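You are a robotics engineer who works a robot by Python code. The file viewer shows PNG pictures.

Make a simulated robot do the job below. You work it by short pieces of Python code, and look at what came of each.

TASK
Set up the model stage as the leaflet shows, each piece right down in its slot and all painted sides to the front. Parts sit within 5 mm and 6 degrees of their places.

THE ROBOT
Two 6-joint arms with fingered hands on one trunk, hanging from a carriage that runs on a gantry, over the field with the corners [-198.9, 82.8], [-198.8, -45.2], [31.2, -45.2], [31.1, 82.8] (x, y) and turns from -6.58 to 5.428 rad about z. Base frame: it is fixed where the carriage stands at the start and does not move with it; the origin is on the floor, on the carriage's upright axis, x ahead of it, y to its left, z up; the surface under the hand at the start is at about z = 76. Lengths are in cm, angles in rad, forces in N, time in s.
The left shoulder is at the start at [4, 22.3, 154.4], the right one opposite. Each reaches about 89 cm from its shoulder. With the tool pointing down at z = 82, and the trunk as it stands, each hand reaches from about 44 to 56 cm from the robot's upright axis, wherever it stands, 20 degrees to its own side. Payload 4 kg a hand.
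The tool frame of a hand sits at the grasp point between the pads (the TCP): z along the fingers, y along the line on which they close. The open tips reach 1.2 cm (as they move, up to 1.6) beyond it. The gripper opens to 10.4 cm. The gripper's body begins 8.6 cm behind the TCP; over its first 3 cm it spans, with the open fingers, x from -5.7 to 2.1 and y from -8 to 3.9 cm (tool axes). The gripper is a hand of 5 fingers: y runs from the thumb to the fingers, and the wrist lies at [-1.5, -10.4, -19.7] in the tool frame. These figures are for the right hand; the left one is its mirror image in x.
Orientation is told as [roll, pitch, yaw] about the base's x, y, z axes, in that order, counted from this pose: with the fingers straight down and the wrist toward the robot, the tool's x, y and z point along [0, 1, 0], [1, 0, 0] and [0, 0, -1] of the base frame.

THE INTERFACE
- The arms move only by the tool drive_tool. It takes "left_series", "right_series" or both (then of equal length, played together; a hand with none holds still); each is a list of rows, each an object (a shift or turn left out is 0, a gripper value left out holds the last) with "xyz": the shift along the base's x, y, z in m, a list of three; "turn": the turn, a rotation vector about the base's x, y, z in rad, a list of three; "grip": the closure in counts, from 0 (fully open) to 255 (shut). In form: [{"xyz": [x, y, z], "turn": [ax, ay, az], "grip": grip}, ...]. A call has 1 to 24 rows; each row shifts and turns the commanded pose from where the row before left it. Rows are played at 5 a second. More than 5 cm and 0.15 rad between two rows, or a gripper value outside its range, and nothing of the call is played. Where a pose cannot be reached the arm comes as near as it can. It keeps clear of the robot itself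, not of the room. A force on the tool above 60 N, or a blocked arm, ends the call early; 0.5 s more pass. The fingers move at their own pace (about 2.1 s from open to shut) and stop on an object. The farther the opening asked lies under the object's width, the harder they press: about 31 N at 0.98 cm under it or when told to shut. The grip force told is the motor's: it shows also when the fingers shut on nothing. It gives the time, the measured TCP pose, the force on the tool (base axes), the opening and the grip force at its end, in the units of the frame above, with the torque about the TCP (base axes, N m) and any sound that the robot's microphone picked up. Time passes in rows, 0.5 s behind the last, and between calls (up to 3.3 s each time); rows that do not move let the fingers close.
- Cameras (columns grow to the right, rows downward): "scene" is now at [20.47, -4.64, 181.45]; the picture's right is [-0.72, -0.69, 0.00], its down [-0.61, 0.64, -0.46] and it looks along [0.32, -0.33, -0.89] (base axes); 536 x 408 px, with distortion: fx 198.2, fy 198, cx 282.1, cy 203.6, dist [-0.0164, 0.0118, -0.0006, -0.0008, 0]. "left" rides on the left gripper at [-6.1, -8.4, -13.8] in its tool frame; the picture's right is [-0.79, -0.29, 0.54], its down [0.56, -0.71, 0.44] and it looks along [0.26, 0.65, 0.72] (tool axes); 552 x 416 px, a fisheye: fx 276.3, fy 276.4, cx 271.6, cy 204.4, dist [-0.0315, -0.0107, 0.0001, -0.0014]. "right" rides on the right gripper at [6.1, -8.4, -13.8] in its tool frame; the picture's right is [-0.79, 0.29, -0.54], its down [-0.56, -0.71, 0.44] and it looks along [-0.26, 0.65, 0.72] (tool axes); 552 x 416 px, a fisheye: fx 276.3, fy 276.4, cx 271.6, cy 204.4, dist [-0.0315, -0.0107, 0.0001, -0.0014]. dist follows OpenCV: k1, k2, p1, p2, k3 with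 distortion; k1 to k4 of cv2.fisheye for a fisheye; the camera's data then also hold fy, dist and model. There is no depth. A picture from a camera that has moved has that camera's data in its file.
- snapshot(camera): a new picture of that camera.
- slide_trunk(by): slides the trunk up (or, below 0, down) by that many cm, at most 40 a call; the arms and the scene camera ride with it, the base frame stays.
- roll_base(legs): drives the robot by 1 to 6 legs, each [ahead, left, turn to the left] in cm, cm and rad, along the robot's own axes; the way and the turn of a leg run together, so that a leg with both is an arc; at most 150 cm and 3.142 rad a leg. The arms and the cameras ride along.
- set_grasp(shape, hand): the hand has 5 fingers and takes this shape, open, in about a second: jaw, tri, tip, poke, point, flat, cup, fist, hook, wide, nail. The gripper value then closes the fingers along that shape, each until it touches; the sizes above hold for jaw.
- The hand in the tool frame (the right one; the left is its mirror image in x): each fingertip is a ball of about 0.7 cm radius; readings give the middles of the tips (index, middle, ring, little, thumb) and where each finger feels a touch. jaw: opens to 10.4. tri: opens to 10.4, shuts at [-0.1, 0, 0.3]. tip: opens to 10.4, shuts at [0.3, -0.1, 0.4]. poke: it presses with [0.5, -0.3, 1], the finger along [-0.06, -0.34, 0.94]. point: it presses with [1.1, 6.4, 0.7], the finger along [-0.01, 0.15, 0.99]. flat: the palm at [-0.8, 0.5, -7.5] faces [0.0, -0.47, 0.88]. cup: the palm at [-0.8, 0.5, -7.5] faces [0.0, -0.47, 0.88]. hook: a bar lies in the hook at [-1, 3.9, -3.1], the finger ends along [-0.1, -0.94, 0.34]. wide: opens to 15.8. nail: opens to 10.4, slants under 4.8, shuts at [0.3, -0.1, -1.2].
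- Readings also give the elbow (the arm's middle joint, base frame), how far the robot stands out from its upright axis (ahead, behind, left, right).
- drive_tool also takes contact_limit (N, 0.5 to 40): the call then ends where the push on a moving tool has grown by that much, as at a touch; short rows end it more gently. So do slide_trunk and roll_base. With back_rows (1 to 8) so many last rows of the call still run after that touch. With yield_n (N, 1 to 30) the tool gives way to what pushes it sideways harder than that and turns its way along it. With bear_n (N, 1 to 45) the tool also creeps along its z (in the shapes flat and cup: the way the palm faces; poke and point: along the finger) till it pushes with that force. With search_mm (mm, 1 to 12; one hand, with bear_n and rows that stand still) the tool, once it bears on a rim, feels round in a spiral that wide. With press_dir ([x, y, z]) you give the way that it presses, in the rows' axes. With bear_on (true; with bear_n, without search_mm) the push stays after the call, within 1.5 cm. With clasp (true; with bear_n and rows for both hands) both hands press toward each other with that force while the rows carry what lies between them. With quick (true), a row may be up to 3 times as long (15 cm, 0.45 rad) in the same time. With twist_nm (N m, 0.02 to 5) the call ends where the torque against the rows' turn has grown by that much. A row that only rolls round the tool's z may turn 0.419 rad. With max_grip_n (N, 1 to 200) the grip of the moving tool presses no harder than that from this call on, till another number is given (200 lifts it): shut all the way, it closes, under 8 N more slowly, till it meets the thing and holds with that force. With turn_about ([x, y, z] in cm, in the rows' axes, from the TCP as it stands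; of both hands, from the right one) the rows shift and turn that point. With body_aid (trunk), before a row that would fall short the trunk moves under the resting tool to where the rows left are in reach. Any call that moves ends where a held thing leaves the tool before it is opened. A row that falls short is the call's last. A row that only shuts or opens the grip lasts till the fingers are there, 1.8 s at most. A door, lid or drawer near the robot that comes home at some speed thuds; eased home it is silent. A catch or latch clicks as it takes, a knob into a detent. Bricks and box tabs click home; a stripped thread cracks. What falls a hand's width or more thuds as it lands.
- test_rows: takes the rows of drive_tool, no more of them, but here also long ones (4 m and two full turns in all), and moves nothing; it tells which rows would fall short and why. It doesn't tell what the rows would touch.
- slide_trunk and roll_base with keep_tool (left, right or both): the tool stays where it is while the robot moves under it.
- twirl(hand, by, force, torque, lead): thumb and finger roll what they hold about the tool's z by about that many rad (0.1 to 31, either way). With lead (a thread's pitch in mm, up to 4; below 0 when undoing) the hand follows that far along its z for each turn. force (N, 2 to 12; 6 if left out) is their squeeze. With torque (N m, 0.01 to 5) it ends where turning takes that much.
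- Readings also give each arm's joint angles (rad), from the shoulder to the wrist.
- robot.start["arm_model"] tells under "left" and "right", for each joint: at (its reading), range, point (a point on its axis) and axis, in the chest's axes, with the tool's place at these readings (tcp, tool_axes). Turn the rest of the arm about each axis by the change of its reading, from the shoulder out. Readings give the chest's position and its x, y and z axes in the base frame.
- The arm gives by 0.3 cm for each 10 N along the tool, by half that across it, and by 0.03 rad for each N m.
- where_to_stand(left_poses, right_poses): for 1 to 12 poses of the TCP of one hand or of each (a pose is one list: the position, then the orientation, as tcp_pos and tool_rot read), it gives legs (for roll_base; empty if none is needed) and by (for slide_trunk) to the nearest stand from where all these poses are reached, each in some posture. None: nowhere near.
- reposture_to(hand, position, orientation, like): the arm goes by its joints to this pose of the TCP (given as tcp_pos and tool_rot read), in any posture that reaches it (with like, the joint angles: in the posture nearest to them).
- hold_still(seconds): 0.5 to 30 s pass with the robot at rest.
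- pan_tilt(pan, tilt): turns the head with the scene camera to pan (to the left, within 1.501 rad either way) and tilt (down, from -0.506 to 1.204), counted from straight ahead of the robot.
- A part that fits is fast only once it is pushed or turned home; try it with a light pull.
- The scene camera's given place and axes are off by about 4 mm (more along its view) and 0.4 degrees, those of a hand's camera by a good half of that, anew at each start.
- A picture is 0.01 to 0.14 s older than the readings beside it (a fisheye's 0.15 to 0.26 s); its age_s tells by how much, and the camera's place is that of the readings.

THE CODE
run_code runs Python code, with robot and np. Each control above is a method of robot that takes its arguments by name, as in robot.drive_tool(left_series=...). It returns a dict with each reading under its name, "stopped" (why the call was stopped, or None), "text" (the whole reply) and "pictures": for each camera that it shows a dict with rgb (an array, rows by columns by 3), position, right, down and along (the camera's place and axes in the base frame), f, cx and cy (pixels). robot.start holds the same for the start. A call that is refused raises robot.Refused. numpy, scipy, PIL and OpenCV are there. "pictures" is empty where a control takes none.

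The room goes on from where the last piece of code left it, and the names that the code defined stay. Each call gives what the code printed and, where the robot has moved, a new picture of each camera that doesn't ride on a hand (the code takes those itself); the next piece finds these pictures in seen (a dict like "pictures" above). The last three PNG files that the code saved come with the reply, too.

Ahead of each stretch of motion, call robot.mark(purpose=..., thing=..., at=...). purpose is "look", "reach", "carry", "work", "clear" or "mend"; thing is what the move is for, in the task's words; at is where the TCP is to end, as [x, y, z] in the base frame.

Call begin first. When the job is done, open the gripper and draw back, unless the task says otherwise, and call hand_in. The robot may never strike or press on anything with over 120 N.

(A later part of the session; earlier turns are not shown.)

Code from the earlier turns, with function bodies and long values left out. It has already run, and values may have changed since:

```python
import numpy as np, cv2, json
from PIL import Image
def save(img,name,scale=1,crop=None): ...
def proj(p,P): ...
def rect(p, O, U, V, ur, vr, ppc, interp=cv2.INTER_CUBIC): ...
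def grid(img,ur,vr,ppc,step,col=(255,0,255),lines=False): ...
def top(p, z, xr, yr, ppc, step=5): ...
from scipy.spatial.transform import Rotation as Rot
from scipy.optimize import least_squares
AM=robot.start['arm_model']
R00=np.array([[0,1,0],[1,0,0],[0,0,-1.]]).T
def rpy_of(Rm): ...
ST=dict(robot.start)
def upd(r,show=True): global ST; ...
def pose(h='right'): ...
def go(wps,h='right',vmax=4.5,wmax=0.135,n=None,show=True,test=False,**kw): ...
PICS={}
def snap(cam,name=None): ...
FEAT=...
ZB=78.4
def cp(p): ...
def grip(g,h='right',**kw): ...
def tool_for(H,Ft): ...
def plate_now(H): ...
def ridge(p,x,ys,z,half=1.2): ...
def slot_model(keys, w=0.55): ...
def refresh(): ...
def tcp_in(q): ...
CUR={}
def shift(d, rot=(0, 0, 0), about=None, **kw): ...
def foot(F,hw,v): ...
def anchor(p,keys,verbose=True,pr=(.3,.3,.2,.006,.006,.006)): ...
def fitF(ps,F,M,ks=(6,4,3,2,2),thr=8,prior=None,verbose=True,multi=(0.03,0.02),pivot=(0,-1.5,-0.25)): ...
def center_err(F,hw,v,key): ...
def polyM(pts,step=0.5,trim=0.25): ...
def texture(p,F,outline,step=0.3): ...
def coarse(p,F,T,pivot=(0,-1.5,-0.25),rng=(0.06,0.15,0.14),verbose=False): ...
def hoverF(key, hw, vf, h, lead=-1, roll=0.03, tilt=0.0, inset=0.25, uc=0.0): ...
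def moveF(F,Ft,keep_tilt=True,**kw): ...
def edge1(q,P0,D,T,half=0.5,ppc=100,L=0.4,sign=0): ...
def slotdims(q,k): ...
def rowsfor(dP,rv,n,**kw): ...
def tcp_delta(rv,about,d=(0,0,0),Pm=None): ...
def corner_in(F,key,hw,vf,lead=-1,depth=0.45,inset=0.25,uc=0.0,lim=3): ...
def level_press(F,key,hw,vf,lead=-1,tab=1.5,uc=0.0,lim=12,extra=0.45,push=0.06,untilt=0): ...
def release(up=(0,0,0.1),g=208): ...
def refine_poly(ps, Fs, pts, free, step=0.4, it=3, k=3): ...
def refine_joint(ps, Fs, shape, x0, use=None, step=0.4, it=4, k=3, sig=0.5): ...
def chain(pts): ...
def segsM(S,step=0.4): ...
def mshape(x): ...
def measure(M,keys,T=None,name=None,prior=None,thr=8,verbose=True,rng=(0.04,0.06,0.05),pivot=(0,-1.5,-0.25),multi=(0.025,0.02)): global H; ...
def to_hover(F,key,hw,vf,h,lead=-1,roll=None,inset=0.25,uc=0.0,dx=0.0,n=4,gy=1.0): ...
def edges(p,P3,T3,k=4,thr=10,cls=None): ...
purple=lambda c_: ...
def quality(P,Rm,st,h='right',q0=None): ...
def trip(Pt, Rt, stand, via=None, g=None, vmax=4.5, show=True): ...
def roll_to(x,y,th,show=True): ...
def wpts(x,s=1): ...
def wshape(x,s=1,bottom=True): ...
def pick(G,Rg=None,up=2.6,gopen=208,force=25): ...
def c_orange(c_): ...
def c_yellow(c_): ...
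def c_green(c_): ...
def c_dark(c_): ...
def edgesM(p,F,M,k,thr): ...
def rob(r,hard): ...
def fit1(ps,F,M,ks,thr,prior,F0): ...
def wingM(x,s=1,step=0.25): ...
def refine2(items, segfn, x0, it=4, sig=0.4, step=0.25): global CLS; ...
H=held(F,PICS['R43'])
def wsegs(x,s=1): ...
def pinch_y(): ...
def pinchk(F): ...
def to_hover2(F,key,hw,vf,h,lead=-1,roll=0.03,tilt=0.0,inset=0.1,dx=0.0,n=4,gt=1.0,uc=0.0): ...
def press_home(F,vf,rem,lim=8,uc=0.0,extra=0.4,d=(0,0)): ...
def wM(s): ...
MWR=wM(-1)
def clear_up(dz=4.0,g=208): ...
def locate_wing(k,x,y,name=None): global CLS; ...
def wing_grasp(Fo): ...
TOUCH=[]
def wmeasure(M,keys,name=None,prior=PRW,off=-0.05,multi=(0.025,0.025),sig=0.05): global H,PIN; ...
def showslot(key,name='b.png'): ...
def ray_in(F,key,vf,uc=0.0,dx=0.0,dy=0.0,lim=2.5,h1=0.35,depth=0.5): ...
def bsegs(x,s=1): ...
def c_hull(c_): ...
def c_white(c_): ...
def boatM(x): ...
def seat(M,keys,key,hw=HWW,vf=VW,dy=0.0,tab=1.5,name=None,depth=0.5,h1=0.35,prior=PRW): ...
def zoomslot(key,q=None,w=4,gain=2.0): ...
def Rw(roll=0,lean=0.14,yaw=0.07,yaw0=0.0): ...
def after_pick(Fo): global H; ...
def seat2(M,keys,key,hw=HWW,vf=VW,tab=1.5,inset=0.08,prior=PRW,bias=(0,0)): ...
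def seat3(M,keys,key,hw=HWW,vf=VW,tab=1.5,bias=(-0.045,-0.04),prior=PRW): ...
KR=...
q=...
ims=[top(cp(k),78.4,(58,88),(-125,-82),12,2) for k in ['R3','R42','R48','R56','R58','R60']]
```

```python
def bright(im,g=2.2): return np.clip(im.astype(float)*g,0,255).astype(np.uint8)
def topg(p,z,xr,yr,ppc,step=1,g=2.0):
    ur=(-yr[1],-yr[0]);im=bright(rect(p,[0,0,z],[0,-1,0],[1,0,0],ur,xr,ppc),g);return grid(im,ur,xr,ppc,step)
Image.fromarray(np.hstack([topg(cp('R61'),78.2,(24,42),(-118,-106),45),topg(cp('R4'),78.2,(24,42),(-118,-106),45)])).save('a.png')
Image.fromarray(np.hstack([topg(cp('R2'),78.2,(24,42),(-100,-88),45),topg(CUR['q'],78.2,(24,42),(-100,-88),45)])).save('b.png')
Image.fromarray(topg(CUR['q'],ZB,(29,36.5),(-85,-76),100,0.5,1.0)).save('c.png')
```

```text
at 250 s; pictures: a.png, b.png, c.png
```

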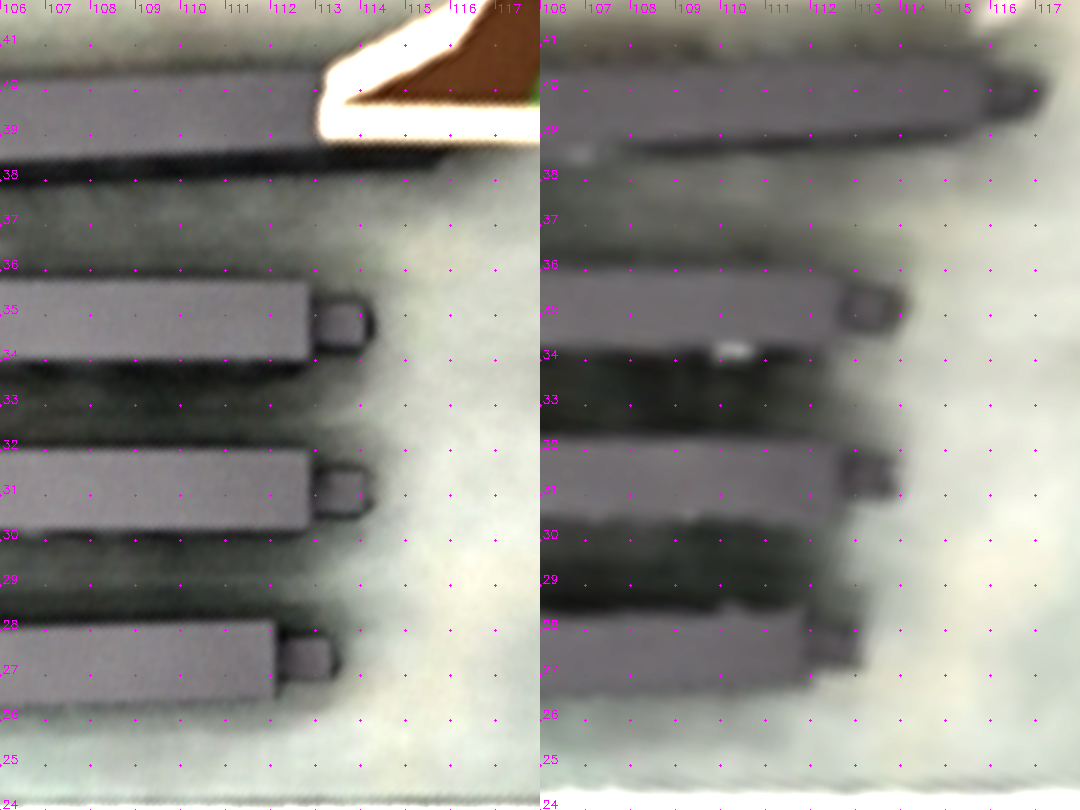

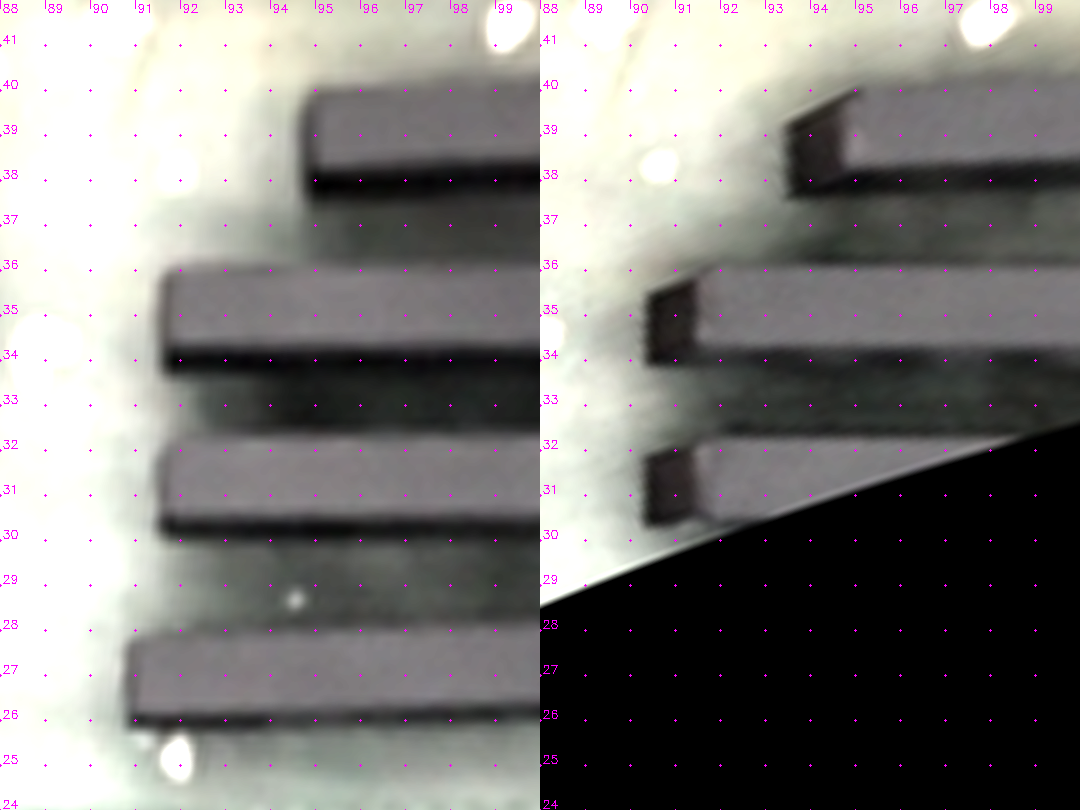

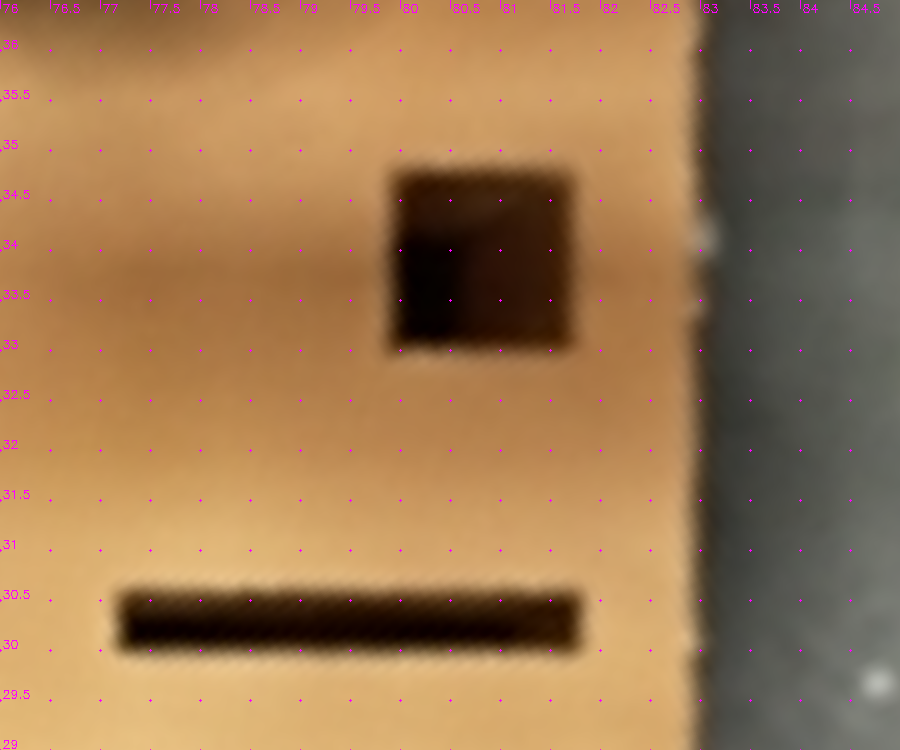

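```python
for G in [(27.3,-110.5,77.9),(35,-111.3,77.9),(39.7,-114.2,77.9)]:
  for roll in (-0.4,-0.2,0.0,0.2):
    out=[]
    for cz in (143.4,136,130,124,118):
        best=None
        for x in (-15,-10,-5,0,5,10,15):
            s_,q=quality(G,Rw(roll,0.0,0.0),[x,-44.6,cz,0])
            if best is None or s_>best[0]: best=(round(s_,2),x,q.round(2).tolist())
        out.append((cz,best[0],best[1]))
    print(G,roll,out)
save(PICS['L1']['rgb'],'a.png',2)
print(PICS['L1']['position'],PICS['L1']['along'])
```

```text
(27.3, -110.5, 77.9) -0.4 [(143.4, np.float64(0.87), -10), (136, np.float64(1.57), -15), (130, np.float64(1.97), -15), (124, np.float64(2.2), -15), (118, np.float64(2.05), -15)]
(27.3, -110.5, 77.9) -0.2 [(143.4, np.float64(1.27), -5), (136, np.float64(1.62), -10), (130, np.float64(2.11), -15), (124, np.float64(2.14), -15), (118, np.float64(1.59), -15)]
(27.3, -110.5, 77.9) 0.0 [(143.4, np.float64(1.21), 10), (136, np.float64(1.72), -5), (130, np.float64(1.92), -10), (124, np.float64(2.3), -15), (118, np.float64(1.91), -15)]
(27.3, -110.5, 77.9) 0.2 [(143.4, np.float64(-0.83), 10), (136, np.float64(1.48), 5), (130, np.float64(1.92), 0), (124, np.float64(2.1), -10), (118, np.float64(2.17), -15)]
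(35, -111.3, 77.9) -0.4 [(143.4, np.float64(0.83), -5), (136, np.float64(1.47), -5), (130, np.float64(2.04), -10), (124, np.float64(2.39), -10), (118, np.float64(2.54), -10)]
(35, -111.3, 77.9) -0.2 [(143.4, np.float64(1.21), 5), (136, np.float64(1.7), -5), (130, np.float64(1.91), -5), (124, np.float64(2.33), -10), (118, np.float64(2.46), -10)]
(35, -111.3, 77.9) 0.0 [(143.4, np.float64(1.06), 15), (136, np.float64(1.63), 0), (130, np.float64(1.91), -5), (124, np.float64(2.04), -5), (118, np.float64(2.36), -10)]
(35, -111.3, 77.9) 0.2 [(143.4, np.float64(-1.42), 15), (136, np.float64(1.35), 15), (130, np.float64(1.82), 5), (124, np.float64(2.08), 0), (118, np.float64(2.19), -5)]
(39.7, -114.2, 77.9) -0.4 [(143.4, np.float64(0.87), 5), (136, np.float64(1.39), 0), (130, np.float64(1.81), -5), (124, np.float64(2.26), -5), (118, np.float64(2.39), -5)]
(39.7, -114.2, 77.9) -0.2 [(143.4, np.float64(1.19), 15), (136, np.float64(1.53), 5), (130, np.float64(1.92), 0), (124, np.float64(2.08), -5), (118, np.float64(2.44), -5)]
(39.7, -114.2, 77.9) 0.0 [(143.4, np.float64(-0.86), 15), (136, np.float64(1.61), 15), (130, np.float64(1.88), 5), (124, np.float64(2.05), 0), (118, np.float64(2.04), -5)]
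(39.7, -114.2, 77.9) 0.2 [(143.4, np.float64(-3.6), 15), (136, np.float64(0.53), 15), (130, np.float64(1.46), 15), (124, np.float64(1.7), 5), (118, np.float64(1.83), 0)]
[ 32.86 -35.7  126.73] [ 0.82 -0.57  0.02]
at 250 s; pictures: a.png
```

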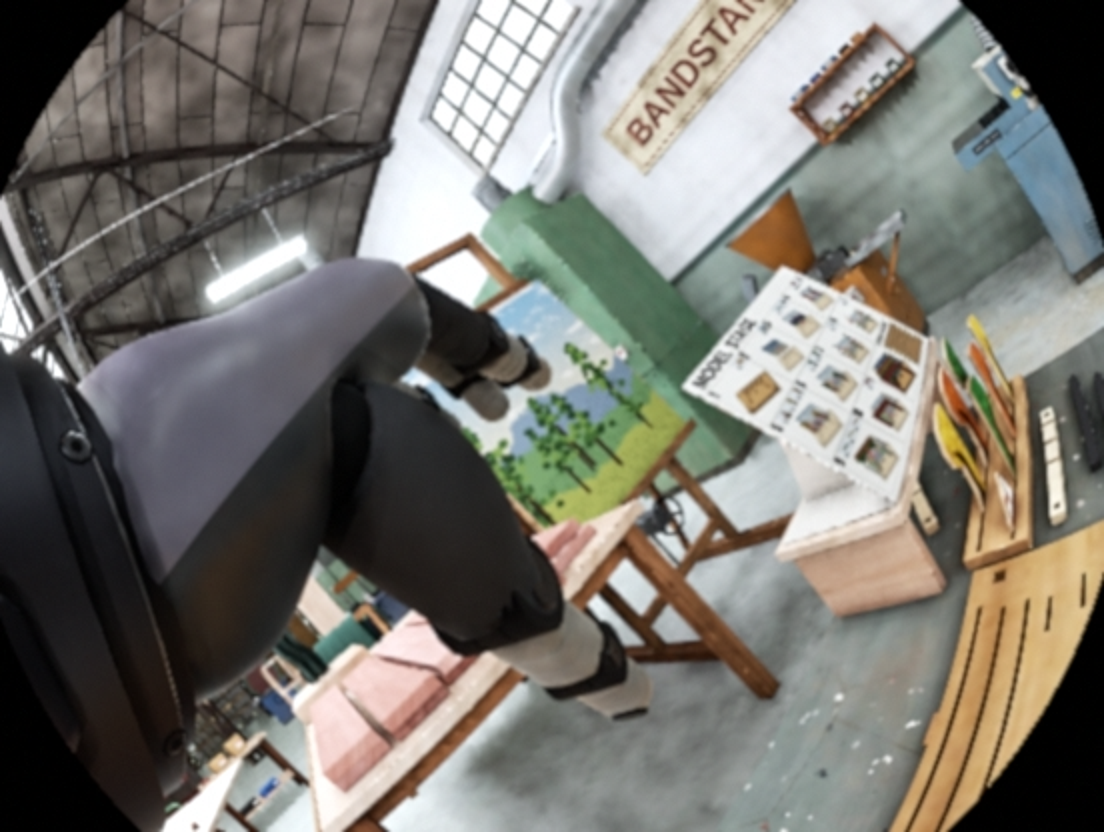

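```python
POST={1:((26.95,-90.95),(27.35,-112.0)),2:((31.3,-91.65),(31.15,-112.75)),3:((35.1,-91.65),(34.95,-112.75)),4:((39.15,-94.85),(39.8,-115.85))}
def arc(k,n=6,amax=1.45,d=1.5):
    f,t=np.array(POST[k][0]),np.array(POST[k][1]);u=(t-f)/np.linalg.norm(t-f);L=21-d
    return [np.r_[f+u*(L*np.cos(a)-1.2*np.sin(a)),76.4+L*np.sin(a)+1.2*np.cos(a)+0.3] for a in np.linspace(0,amax,n)]
for k in (1,2,3,4):
  for cz in (143.4,137,130):
    for roll in (-0.25,):
      out=[]
      for x in (-20,-15,-10,-7,-3,2,8):
        q=None;ss=[]
        for P in arc(k):
            s_,q=quality(P,Rw(roll,0,0),[x,-44.6,cz,0],q0=q);ss.append(s_)
        out.append((x,round(float(min(ss)),2),int(np.argmin(ss))))
      print(k,cz,roll,out)
for key,sy in (('hBR',-44.6),('hFR',-44.6),('hBL',-20),('hFL',-20)):
  for cz in (143.4,137,130):
    print(key,cz,[(x,round(float(quality([*FEAT[key][:2],100],Rw(-0.25,0.0,0),[x,sy,cz,0])[0]),2)) for x in (-20,-15,-10,-5,0,5,10)])
```

```text
1 143.4 -0.25 [(-20, -2.54, 0), (-15, -0.34, 0), (-10, 1.07, 0), (-7, 1.2, 0), (-3, -0.55, 5), (2, -2.13, 4), (8, -4.63, 4)]
1 137 -0.25 [(-20, 0.93, 0), (-15, 1.54, 0), (-10, -1.15, 4), (-7, -2.92, 4), (-3, -5.02, 4), (2, -7.12, 4), (8, -9.29, 4)]
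1 130 -0.25 [(-20, 1.81, 0), (-15, -1.62, 4), (-10, -5.15, 4), (-7, -7.07, 4), (-3, -9.42, 3), (2, -12.0, 3), (8, -14.21, 3)]
2 143.4 -0.25 [(-20, -4.8, 0), (-15, -2.39, 0), (-10, -0.28, 0), (-7, 0.83, 0), (-3, 1.22, 0), (2, -0.65, 4), (8, -3.05, 4)]
2 137 -0.25 [(-20, -1.06, 0), (-15, 1.0, 0), (-10, 1.57, 0), (-7, -0.58, 4), (-3, -3.02, 4), (2, -5.64, 4), (8, -8.03, 4)]
2 130 -0.25 [(-20, 1.28, 0), (-15, 1.85, 0), (-10, -2.41, 4), (-7, -4.56, 4), (-3, -11.39, 5), (2, -10.13, 3), (8, -13.01, 3)]
3 143.4 -0.25 [(-20, -6.8, 0), (-15, -4.19, 0), (-10, -1.85, 0), (-7, -0.6, 0), (-3, 0.86, 0), (2, 1.17, 0), (8, -1.55, 4)]
3 137 -0.25 [(-20, -3.14, 0), (-15, -0.44, 0), (-10, 1.17, 0), (-7, 1.5, 0), (-3, -0.71, 4), (2, -3.69, 4), (8, -6.62, 4)]
3 130 -0.25 [(-20, 0.46, 0), (-15, 1.44, 0), (-10, 1.95, 0), (-7, -1.82, 4), (-3, -4.7, 4), (2, -7.96, 4), (8, -11.32, 3)]
4 143.4 -0.25 [(-20, -11.12, 0), (-15, -8.36, 0), (-10, -5.83, 0), (-7, -4.44, 0), (-3, -2.75, 0), (2, -0.94, 0), (8, -0.24, 4)]
4 137 -0.25 [(-20, -7.61, 0), (-15, -4.77, 0), (-10, -2.16, 0), (-7, -0.73, 0), (-3, 0.91, 0), (2, -1.78, 4), (8, -5.39, 4)]
4 130 -0.25 [(-20, -4.3, 0), (-15, -1.39, 0), (-10, 0.97, 0), (-7, 1.41, 0), (-3, -2.23, 4), (2, -8.71, 5), (8, -12.72, 5)]
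hBR 143.4 [(-20, 0.4), (-15, 1.52), (-10, 2.18), (-5, 2.57), (0, 2.68), (5, 2.81), (10, 2.31)]
hBR 137 [(-20, 1.03), (-15, 1.88), (-10, 2.49), (-5, 2.63), (0, 2.73), (5, 2.42), (10, 1.6)]
hBR 130 [(-20, 1.36), (-15, 2.12), (-10, 2.57), (-5, 2.1), (0, 1.7), (5, 1.38), (10, 1.02)]
hFR 143.4 [(-20, 2.67), (-15, 2.8), (-10, 2.31), (-5, 1.63), (0, 1.06), (5, 0.62), (10, 0.35)]
hFR 137 [(-20, 2.73), (-15, 2.42), (-10, 1.6), (-5, 0.86), (0, 0.21), (5, -1.73), (10, -2.21)]
hFR 130 [(-20, 1.7), (-15, 1.38), (-10, 1.02), (-5, 0.19), (0, -2.95), (5, -6.64), (10, -8.28)]
hBL 143.4 [(-20, 0.56), (-15, 1.4), (-10, 1.29), (-5, 1.16), (0, 1.0), (5, 0.81), (10, 0.58)]
hBL 137 [(-20, 1.1), (-15, 1.34), (-10, 1.22), (-5, 1.06), (0, 0.87), (5, 0.63), (10, 0.32)]
hBL 130 [(-20, 1.41), (-15, 1.3), (-10, 1.16), (-5, 0.98), (0, 0.76), (5, 0.48), (10, 0.11)]
hFL 143.4 [(-20, 1.0), (-15, 0.81), (-10, 0.57), (-5, 0.29), (0, -0.12), (5, -0.96), (10, -1.57)]
hFL 137 [(-20, 0.87), (-15, 0.62), (-10, 0.32), (-5, -0.2), (0, -1.23), (5, -2.56), (10, -5.28)]
hFL 130 [(-20, 0.76), (-15, 0.47), (-10, 0.1), (-5, -0.9), (0, -2.25), (5, -5.77), (10, -9.5)]
at 250 s; pictures: none, as the robot has not moved
```

```python
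P,Rm=pose()
wps=[(P+[0,0,4.4],Rm),(np.array([34.5,-84,97.0]),Rw(-0.2,0.08,0.05)),(np.array([29,-100,88.0]),Rw(-0.2,0.05,0.03)),(np.array([27.3,-110.3,82.5]),Rw(-0.2,0.05,0.03))]
go(wps,test=True)
robot.mark(purpose='clear',thing='right green tree',at=(P+[0,0,4.4]).round(1).tolist())
clear_up(4.4)
robot.mark(purpose='reach',thing='first black post',at=[27.3,-110.4,77.9])
go(wps[1:])
upd(robot.set_grasp(shape='tip',hand='right'))
print(ST['right_fingertips'],ST['right_gripper_width'])
p=snap('right','R65');save(p['rgb'],'a.png',2)
Image.fromarray(topg(cp(p),78.2,(22,42),(-118,-98),45)).save('b.png')
```

```text
11 every row is in reach
right fingertips at the last pose, as now bent (base frame): [[27.9, -109.7, 81.9], [27.9, -111.2, 82.3], [26.6, -111.6, 89.4], [26.3, -113.1, 90.2], [26.4, -110.3, 82.2]]
t 253.9 stopped None | R [27.34, -110.48, 82.75] [-0.202, -0.039, 0.044] F [-0.1, 0.4, 0.6] T [0.02, -0.01, 0.0] w 2.0 gf 0.1 | base [-7.52, -44.55, 0.002]
   extra {"right joints allow a turn about the tool's z of": [0.0, -0.698]}
t 254.8 stopped None | R [27.35, -110.44, 82.74] [-0.2, -0.037, 0.042] F [0.9, 0.7, 0.3] T [-0.03, 0.03, -0.01] w 10.0 gf 0.0 | base [-7.52, -44.55, 0.002]
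[[1.16, 5.76, 0.35], [-1.04, -0.33, -4.48], [-2.6, -0.76, -5.52], [-4.28, -0.95, -6.27], [0.04, -5.93, 0.28]] 10.0
at 255 s; pictures: scene, a.png, b.png
```

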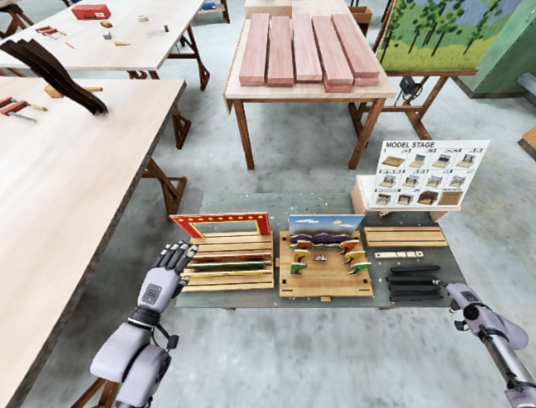

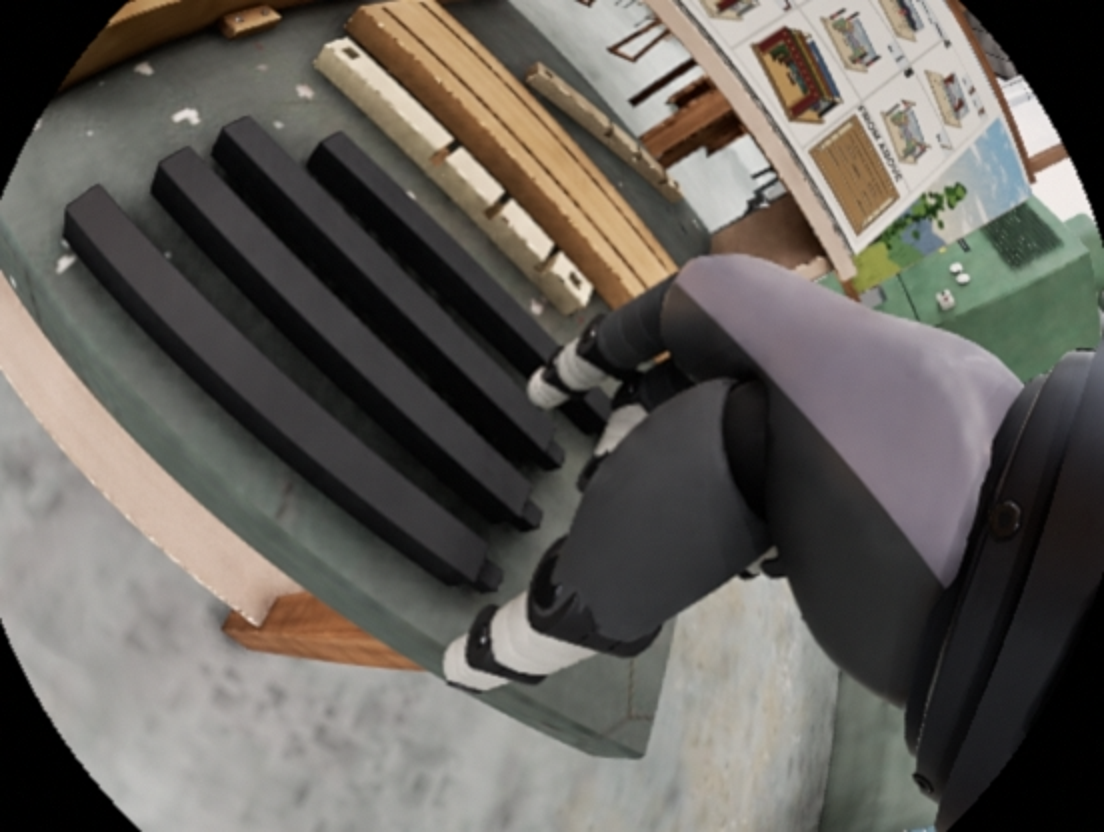

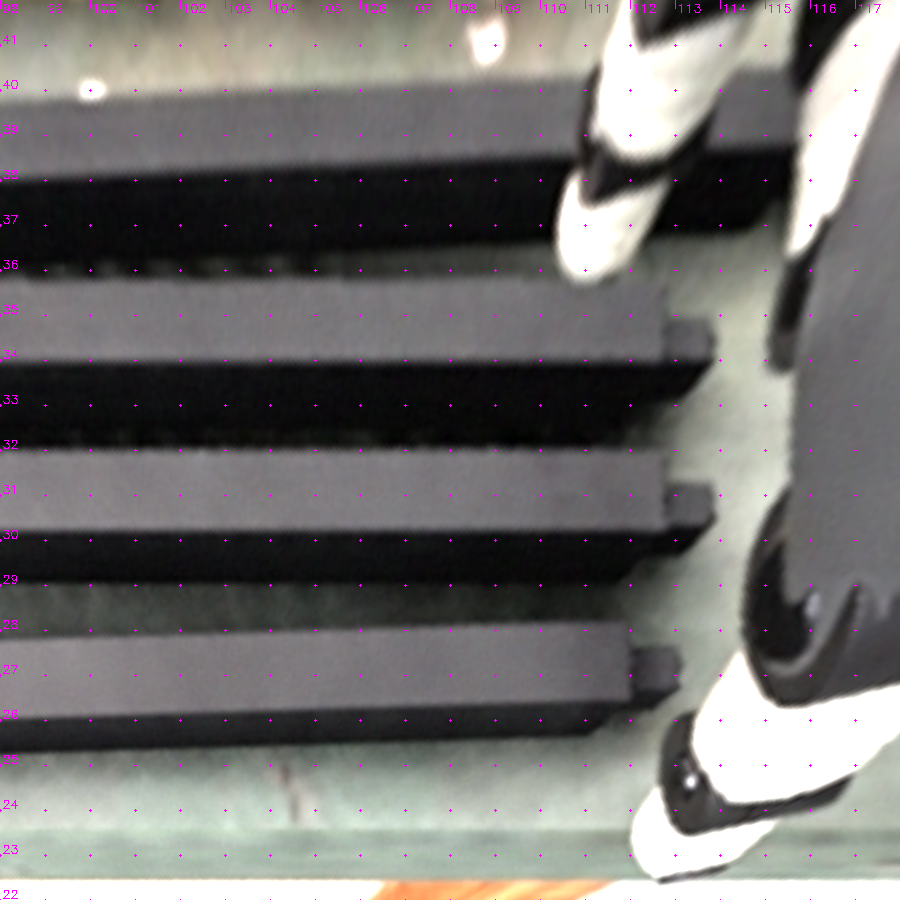

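```python
go([(np.array([27.25,-110.6,80.2]),Rw(-0.2,0.05,-0.08),194)],n=6)
print(ST['right_fingertips'],ST['right_gripper_width'])
p=snap('right','R66');save(p['rgb'],'a.png',2)
def tipsW():
    P,Rm=pose();t=np.array(ST['right_fingertips']);return P+t@Rm.T
print(tipsW()[[0,4]])
Image.fromarray(topg(cp(p),78.2,(22,36),(-118,-100),50)).save('b.png')
```

```text
t 256.5 stopped None | R [27.35, -110.53, 80.06] [-0.194, -0.065, -0.068] F [0.8, -0.8, 0.0] T [0.02, 0.01, -0.01] w 2.78 gf 8.4 | base [-7.52, -44.55, 0.002]
   extra {"right joints allow a turn about the tool's z of": [0.0, 0.0]}
[[0.64, 1.61, 0.43], [-1.02, -0.4, -4.72], [-2.58, -0.79, -5.56], [-4.28, -0.95, -6.27], [0.02, -2.33, 0.34]] 2.78
[[  29.03 -110.1    79.62]
 [  25.05 -110.42   79.57]]
at 256 s; pictures: scene, a.png, b.png
```

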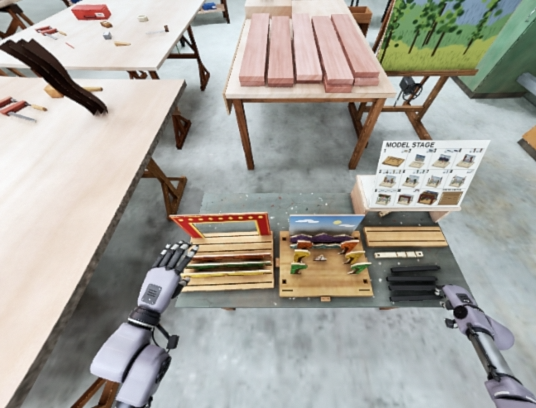

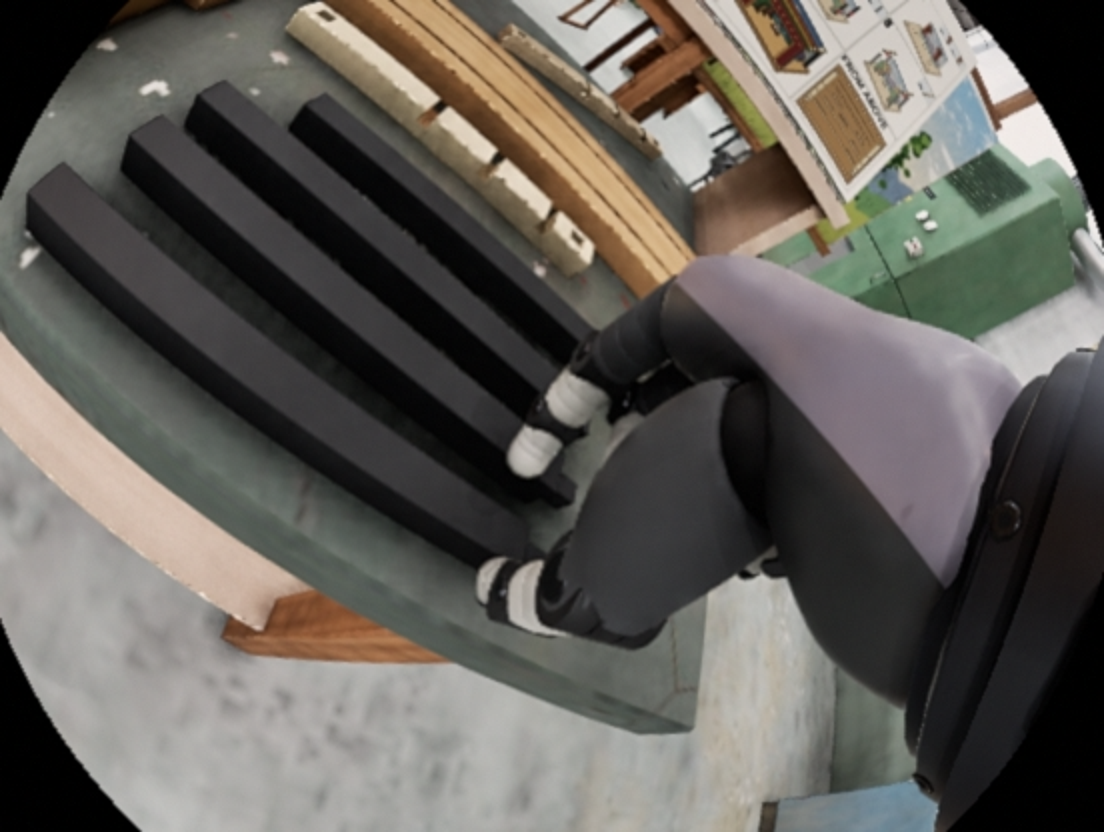

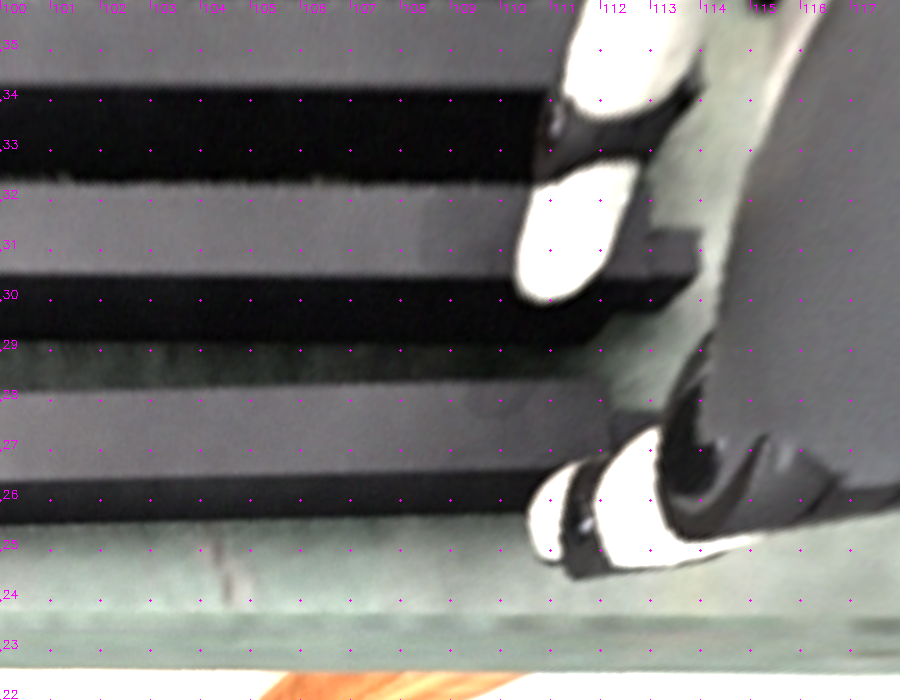

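```python
r=robot.snapshot(camera='right');print(r['text'][:1500])
```

```text
taken
at 256 s; pictures: none, as the robot has not moved
```

```python
PA=np.array([0.56,3.1,0.09]);PA/=np.linalg.norm(PA);PM=np.array([0.3,-0.05,0.39])
def Rp(roll=0,yaw=0,lean=0,A=None):
    y_=PA if A is None else A;z_=np.array([0,0,1.])-y_*y_[2];z_/=np.linalg.norm(z_);T_=np.c_[np.cross(y_,z_),y_,z_]
    return Rot.from_euler('z',yaw).as_matrix()@Rot.from_euler('y',-lean).as_matrix()@Rot.from_euler('x',roll).as_matrix()@R00@T_.T
Rg=Rp(-0.2,0.025);G=np.array([27.52+0.08,-110.7,77.55])-Rg@PM
print(G,rpy_of(Rg))
go([(np.r_[G[:2],79.5],Rg)],n=2)
print(ST['right_fingertips'],ST['right_gripper_width'],tipsW()[[0,4]])
p=snap('right','R67')
Image.fromarray(topg(cp(p),78.2,(22,36),(-118,-100),50)).save('b.png')
```

```text
[  27.59 -110.92   77.99] [-0.19 -0.06 -0.14]
t 257.9 stopped None | R [27.43, -110.91, 79.42] [-0.194, -0.063, -0.139] F [0.6, -0.2, -1.1] T [-0.02, -0.01, -0.02] w 2.29 gf 0.2 | base [-7.52, -44.55, 0.002]
   extra {"right joints allow a turn about the tool's z of": [0.0, 0.0]}
[[0.75, 1.87, 0.33], [-1.02, -0.4, -4.72], [-2.57, -0.73, -5.57], [-4.28, -0.95, -6.27], [-0.01, -2.08, 0.23]] 2.29 [[  29.4  -110.51   79.07]
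 [  25.38 -110.68   79.07]]
at 258 s; pictures: scene, b.png
```

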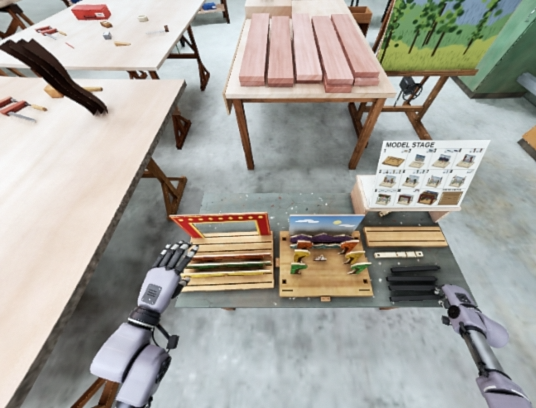

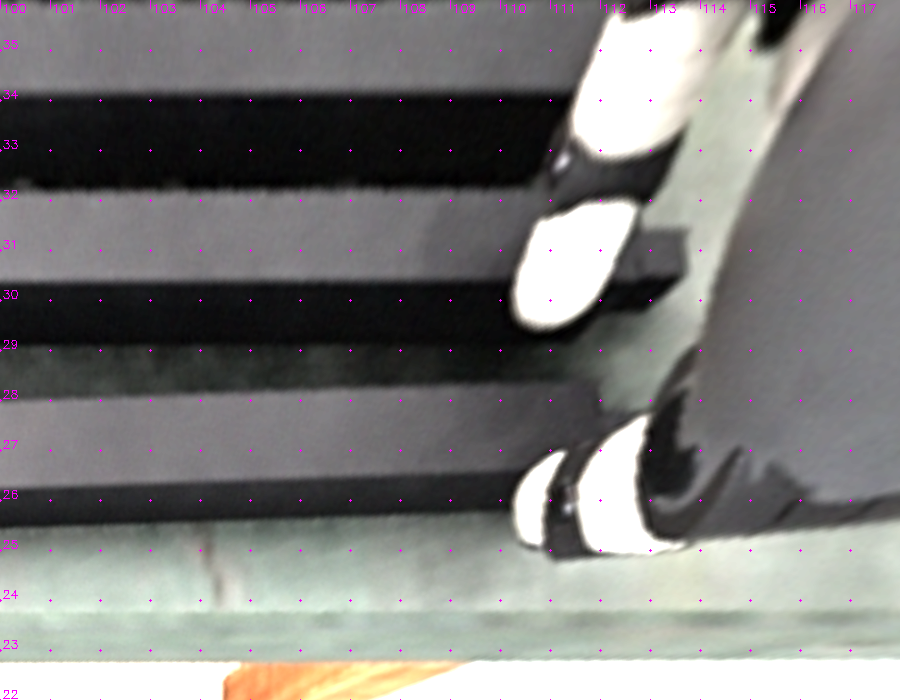

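```python
r=upd(robot.drive_tool(right_series=rowsfor([0.04,0.05,-1.5],[0,0,0],3),contact_limit=3))
r=grip(255,max_grip_n=2)
print(ST['right_fingertips'],ST.get('right_touch'),tipsW()[[0,4]])
p=snap('right','R68');save(p['rgb'],'a.png',2)
```

```text
t 258.9 stopped None | R [27.44, -110.83, 77.98] [-0.194, -0.063, -0.139] F [-0.3, 0.3, -1.2] T [-0.02, 0.0, -0.02] w 2.29 gf 0.0 | base [-7.52, -44.55, 0.002]
   extra {"right joints allow a turn about the tool's z of": [0.0, 0.0]}
t 260.0 stopped None | R [27.42, -110.73, 77.9] [-0.194, -0.063, -0.139] F [0.0, 0.4, -0.5] T [0.0, 0.03, -0.04] w 1.3 gf 2.8 | base [-7.52, -44.55, 0.002]
   extra {'left_mean force': [0.19, -0.16, 0.21], 'right_mean force': [-0.04, -0.01, 0.24], 'right_touch': [[0.59, 0.79, 0.42], None, None, None, [0.08, -0.87, 0.34]], "right joints allow a turn about the tool's z of": [0.0, 0.0]}
[[0.66, 1.4, 0.42], [-0.94, -0.42, -4.99], [-2.6, -0.7, -5.77], [-4.24, -1.01, -6.35], [-0.05, -1.62, 0.29]] [[0.59, 0.79, 0.42], None, None, None, [0.08, -0.87, 0.34]] [[  28.92 -110.37   77.45]
 [  25.82 -110.61   77.52]]
at 260 s; pictures: scene, a.png
```

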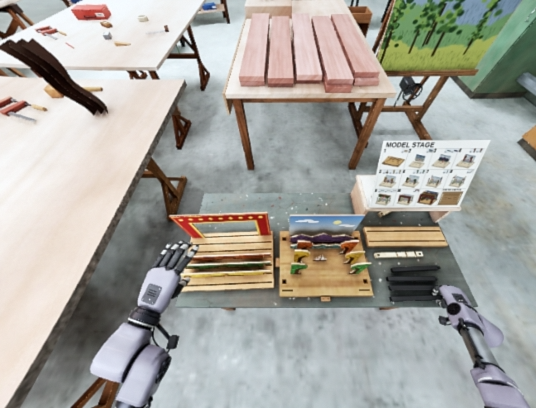

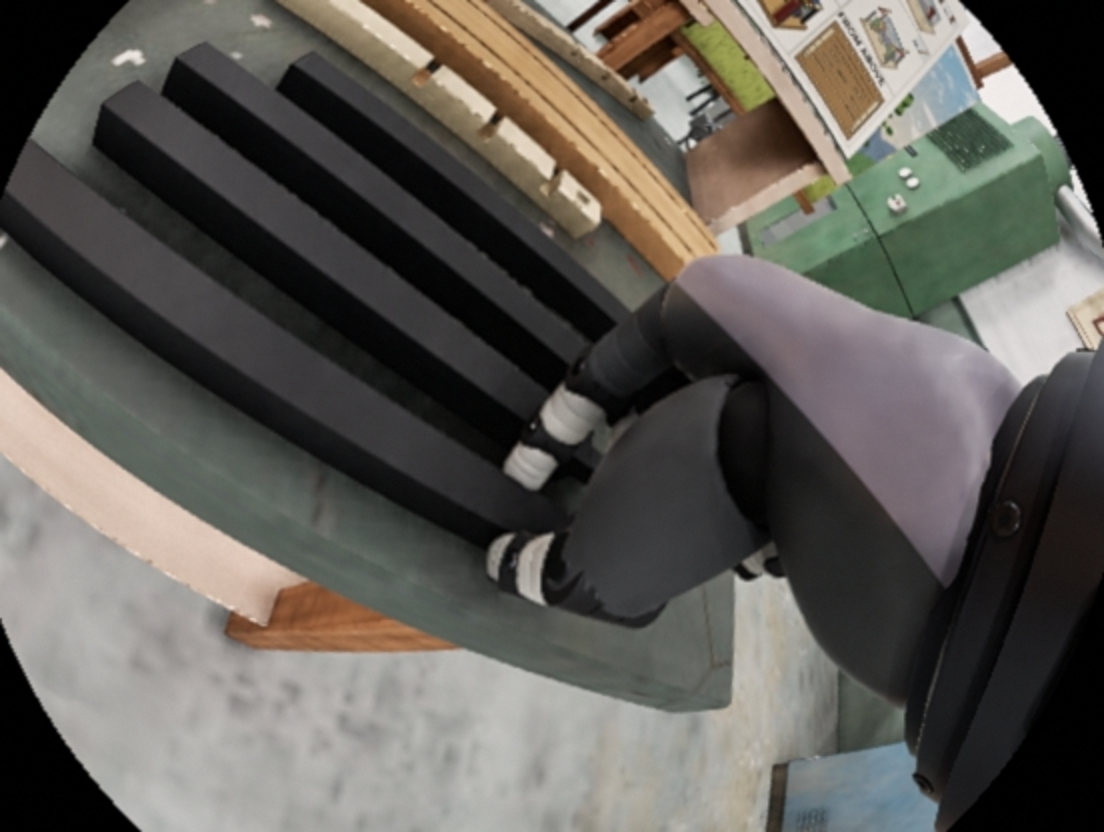

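```python
def arc_rows(u,a0,a1,n,L=19.5,h=1.1,slack=0.0):
    f=lambda a:np.r_[u*(L*np.cos(a)-h*np.sin(a)),L*np.sin(a)+h*np.cos(a)]
    A_=np.linspace(a0,a1,n+1)
    return [{'xyz':((f(A_[i+1])-f(A_[i]))/100).tolist()} for i in range(n)]
robot.mark(purpose='carry',thing='first black post to the back right hole',at=[53.8,-80.8,100])
U1=np.array([0.025,-1.0])
upd(robot.drive_tool(right_series=arc_rows(U1,0,0.45,5)))
print(ST['right_fingertips'],ST.get('right_touch'),tipsW()[[0,4]])
p=snap('right','R69');save(p['rgb'],'a.png',2)
```

```text
t 261.5 stopped None | R [27.34, -108.37, 86.26] [-0.195, -0.064, -0.141] F [0.7, -0.1, -0.8] T [-0.01, -0.02, 0.01] w 1.31 gf 1.5 | base [-7.52, -44.55, 0.002]
   extra {'right_touch': [[0.61, 0.84, 0.41], None, None, None, [0.09, -0.92, 0.25]], "right joints allow a turn about the tool's z of": [2.967, 0.0]}
[[0.66, 1.4, 0.42], [-1.0, -0.36, -5.06], [-2.67, -0.7, -5.91], [-4.24, -1.01, -6.35], [-0.1, -1.61, 0.3]] [[0.61, 0.84, 0.41], None, None, None, [0.09, -0.92, 0.25]] [[  28.84 -108.01   85.81]
 [  25.74 -108.3    85.88]]
at 261 s; pictures: scene, a.png
```

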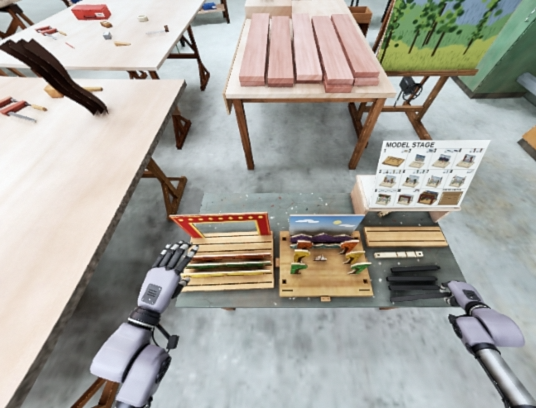

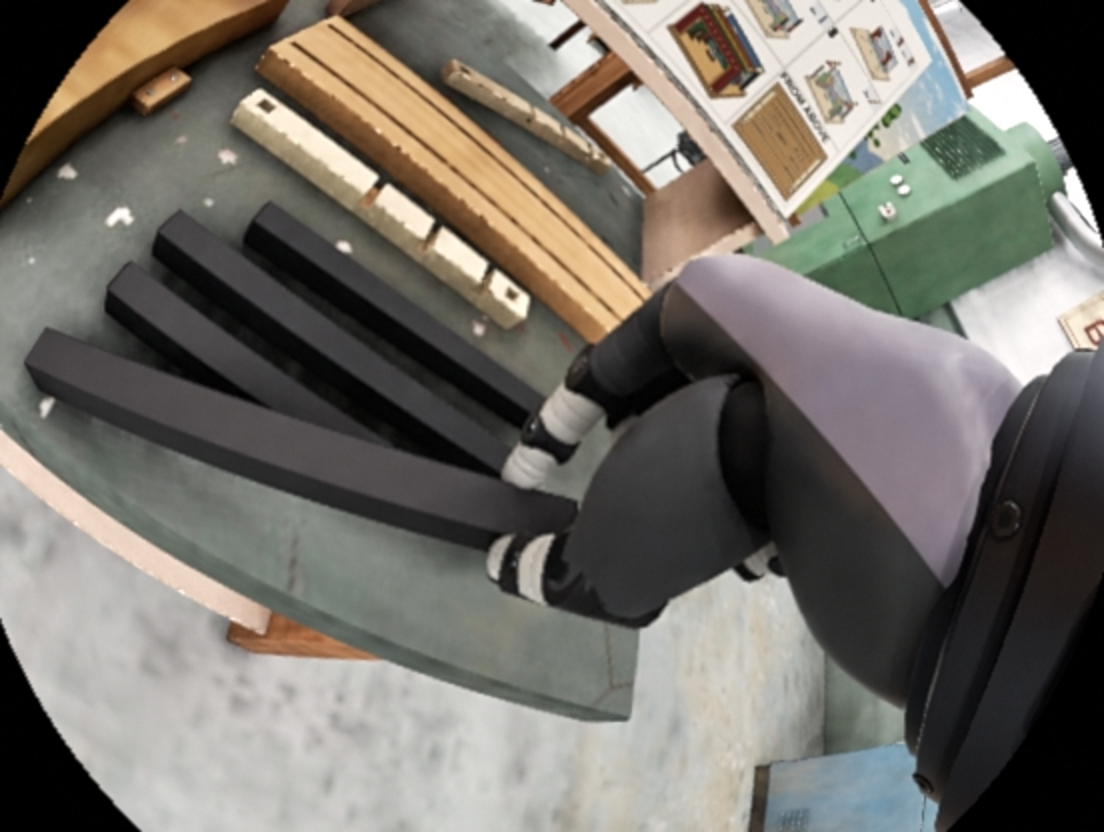

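```python
PW_=0.9;PL_=21.05
def box_edges(lo,hi,step=0.6,m=0.25):
    # points, tangents and the two face normals of each edge of a box
    out=[];lo=np.array(lo,float);hi=np.array(hi,float)
    for a in range(3):
        b_,c_=[i for i in range(3) if i!=a];L=hi[a]-lo[a];n=max(3,int(L/step))
        if L<3: n=6
        for sb in(0,1):
            for sc in(0,1):
                for t in np.linspace(lo[a]+m,hi[a]-m,n):
                    P=np.zeros(3);P[a]=t;P[b_]=(lo,hi)[sb][b_];P[c_]=(lo,hi)[sc][c_]
                    out.append(np.r_[P,np.eye(3)[a],np.eye(3)[b_]*(2*sb-1),np.eye(3)[c_]*(2*sc-1)])
    return np.array(out)
MPOST=box_edges([-PW_,-PW_,0],[PW_,PW_,PL_])
def visM(q,F,M,inner=True):
    P=F[0]+M[:,:3]@F[1].T;v=q['position']-P;v/=np.linalg.norm(v,axis=1)[:,None]
    a=((M[:,6:9]@F[1].T)*v).sum(1);b_=((M[:,9:12]@F[1].T)*v).sum(1)
    sil=((a>0.06)&(b_<0))|((b_>0.06)&(a<0));inn=(a>0.12)&(b_>0.12)
    return P,M[:,3:6]@F[1].T,sil,inn
def Fstep(F,x,pv):
    dR=Rot.from_rotvec(x[3:]).as_matrix();C=F[0]+F[1]@pv
    return (C+x[:3]+dR@(F[0]-C),dR@F[1])
def fitbox(qs,F,M,ks,extra,pv,thr=5,inner=True,sel=None):
    for k in ks:
        E=[]
        for q in qs:
            P,T_,sil,inn=visM(q,F,M);use=sil|(inn&inner)
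            if sel is not None: use&=sel(q,P,M)
            e,n,ok=edges(q,P,T_,k,thr);ok&=use;E.append((e,n,ok))
        if sum(e[2].sum() for e in E)<8: return F,-9,9,0,E
        raw=lambda G_:np.concatenate([((proj(q,G_[0]+M[ok,:3]@G_[1].T)-e[ok])*n[ok]).sum(1) for q,(e,n,ok) in zip(qs,E) if ok.any()])
        def f(x):
            G_=Fstep(F,x,pv);return np.r_[rob(raw(G_)/0.3,k<2.5),extra(G_)]
        r=least_squares(f,np.zeros(6),x_scale=[1,1,1,.05,.05,.05],max_nfev=15);F=Fstep(F,r.x,pv)
    res=abs(raw(F));return F,np.exp(-(res/0.4)**2).sum()-0.5*(np.array(extra(F))**2).sum(),np.median(res),len(res),E
def overlay(q,F,M,name='a.png',sc=3,crop=None,g=1.6):
    im=cv2.resize(bright(q['rgb'],g),None,fx=sc,fy=sc,interpolation=cv2.INTER_CUBIC);P,T_,sil,inn=visM(q,F,M)
    for uv_,s_,i_ in zip(proj(q,P),sil,inn):
        if s_ or i_: cv2.circle(im,tuple(((uv_+0.5)*sc-0.5).round().astype(int).tolist()),1,(0,255,0) if s_ else (255,0,255),-1)
    if crop: im=im[crop[1]*sc:crop[3]*sc,crop[0]*sc:crop[2]*sc]
    Image.fromarray(im).save(name)
def pinchW(P,Rm):
    t=np.array(ST['right_fingertips']);TOUCH.append(t[[0,4]]);t=np.mean(TOUCH[-3:],0)
    a=t[0]-t[1];return P+Rm@t.mean(0),Rm@(a/np.linalg.norm(a))
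PP=np.array([0,0.2,19.55])   # pinch in the post's frame
def pmeasure(keys=None,name=None,alphas=None,sig=(0.04,0.15,0.2)):
    global H
    p=snap('right',name);q=anchor(p,keys) if keys else cp(p);q['raw']=p;P,Rm=tcp_in(q);m,ax=pinchW(P,Rm)
    def extra(G_): return np.r_[(G_[1].T@(m-G_[0])-PP)/np.array(sig),np.cross(G_[1][:,0],ax)/0.08]
    starts=[]
    if alphas is not None:
        y0=np.cross([0,0,1],ax);y0/=np.linalg.norm(y0);B0=np.c_[ax,y0,np.cross(ax,y0)]
        for a in alphas:
            for l in(-0.04,0,0.04):
                A_=B0@Rot.from_euler('yx',[l,np.pi/2-a]).as_matrix();starts.append(A_)
    else:
        A0=Rm@H[1];starts=[Rot.from_rotvec(v).as_matrix()@A0 for v in [(0,0,0),(.02,0,0),(-.02,0,0),(0,.02,0),(0,-.02,0),(0,.045,0),(0,-.045,0)]]
    best=max((fitbox([q],(m-A_@PP,A_),MPOST,(7,4,2,2),extra,PP) for A_ in starts),key=lambda o:o[1]);F=best[0]
    H=(Rm.T@(F[0]-P),Rm.T@F[1]);CUR.update(q=q,F=F,P=P,R=Rm,p=p)
    print('post n',best[3],'score',round(best[1]),'med',round(float(best[2]),2),'foot',F[0].round(2),'rotvec',Rot.from_matrix(F[1]).as_rotvec().round(3).tolist(),'pinch',(F[1].T@(m-F[0])).round(2))
    return F
TOUCH=[]
upd(robot.drive_tool(right_series=arc_rows(U1,0.45,1.2,6)))
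F=pmeasure(None,'R70',alphas=np.arange(0.8,1.3,0.05));overlay(CUR['q'],F,MPOST,sc=2)
```

```text
t 263.1 stopped None | R [27.25, -97.37, 95.52] [-0.196, -0.064, -0.142] F [-0.7, -0.1, -0.5] T [0.01, 0.01, -0.01] w 1.36 gf 2.0 | base [-7.52, -44.55, 0.002]
   extra {'right_touch': [[0.61, 0.95, 0.43], None, None, None, [0.24, -0.92, 0.33]], "right joints allow a turn about the tool's z of": [2.269, -0.524]}
post n 102 score 77 med 0.15 foot [ 27.01 -91.2   76.36] rotvec [0.324, 0.01, 0.019] pinch [-0.    0.35 19.62]
at 263 s; pictures: scene, a.png
```

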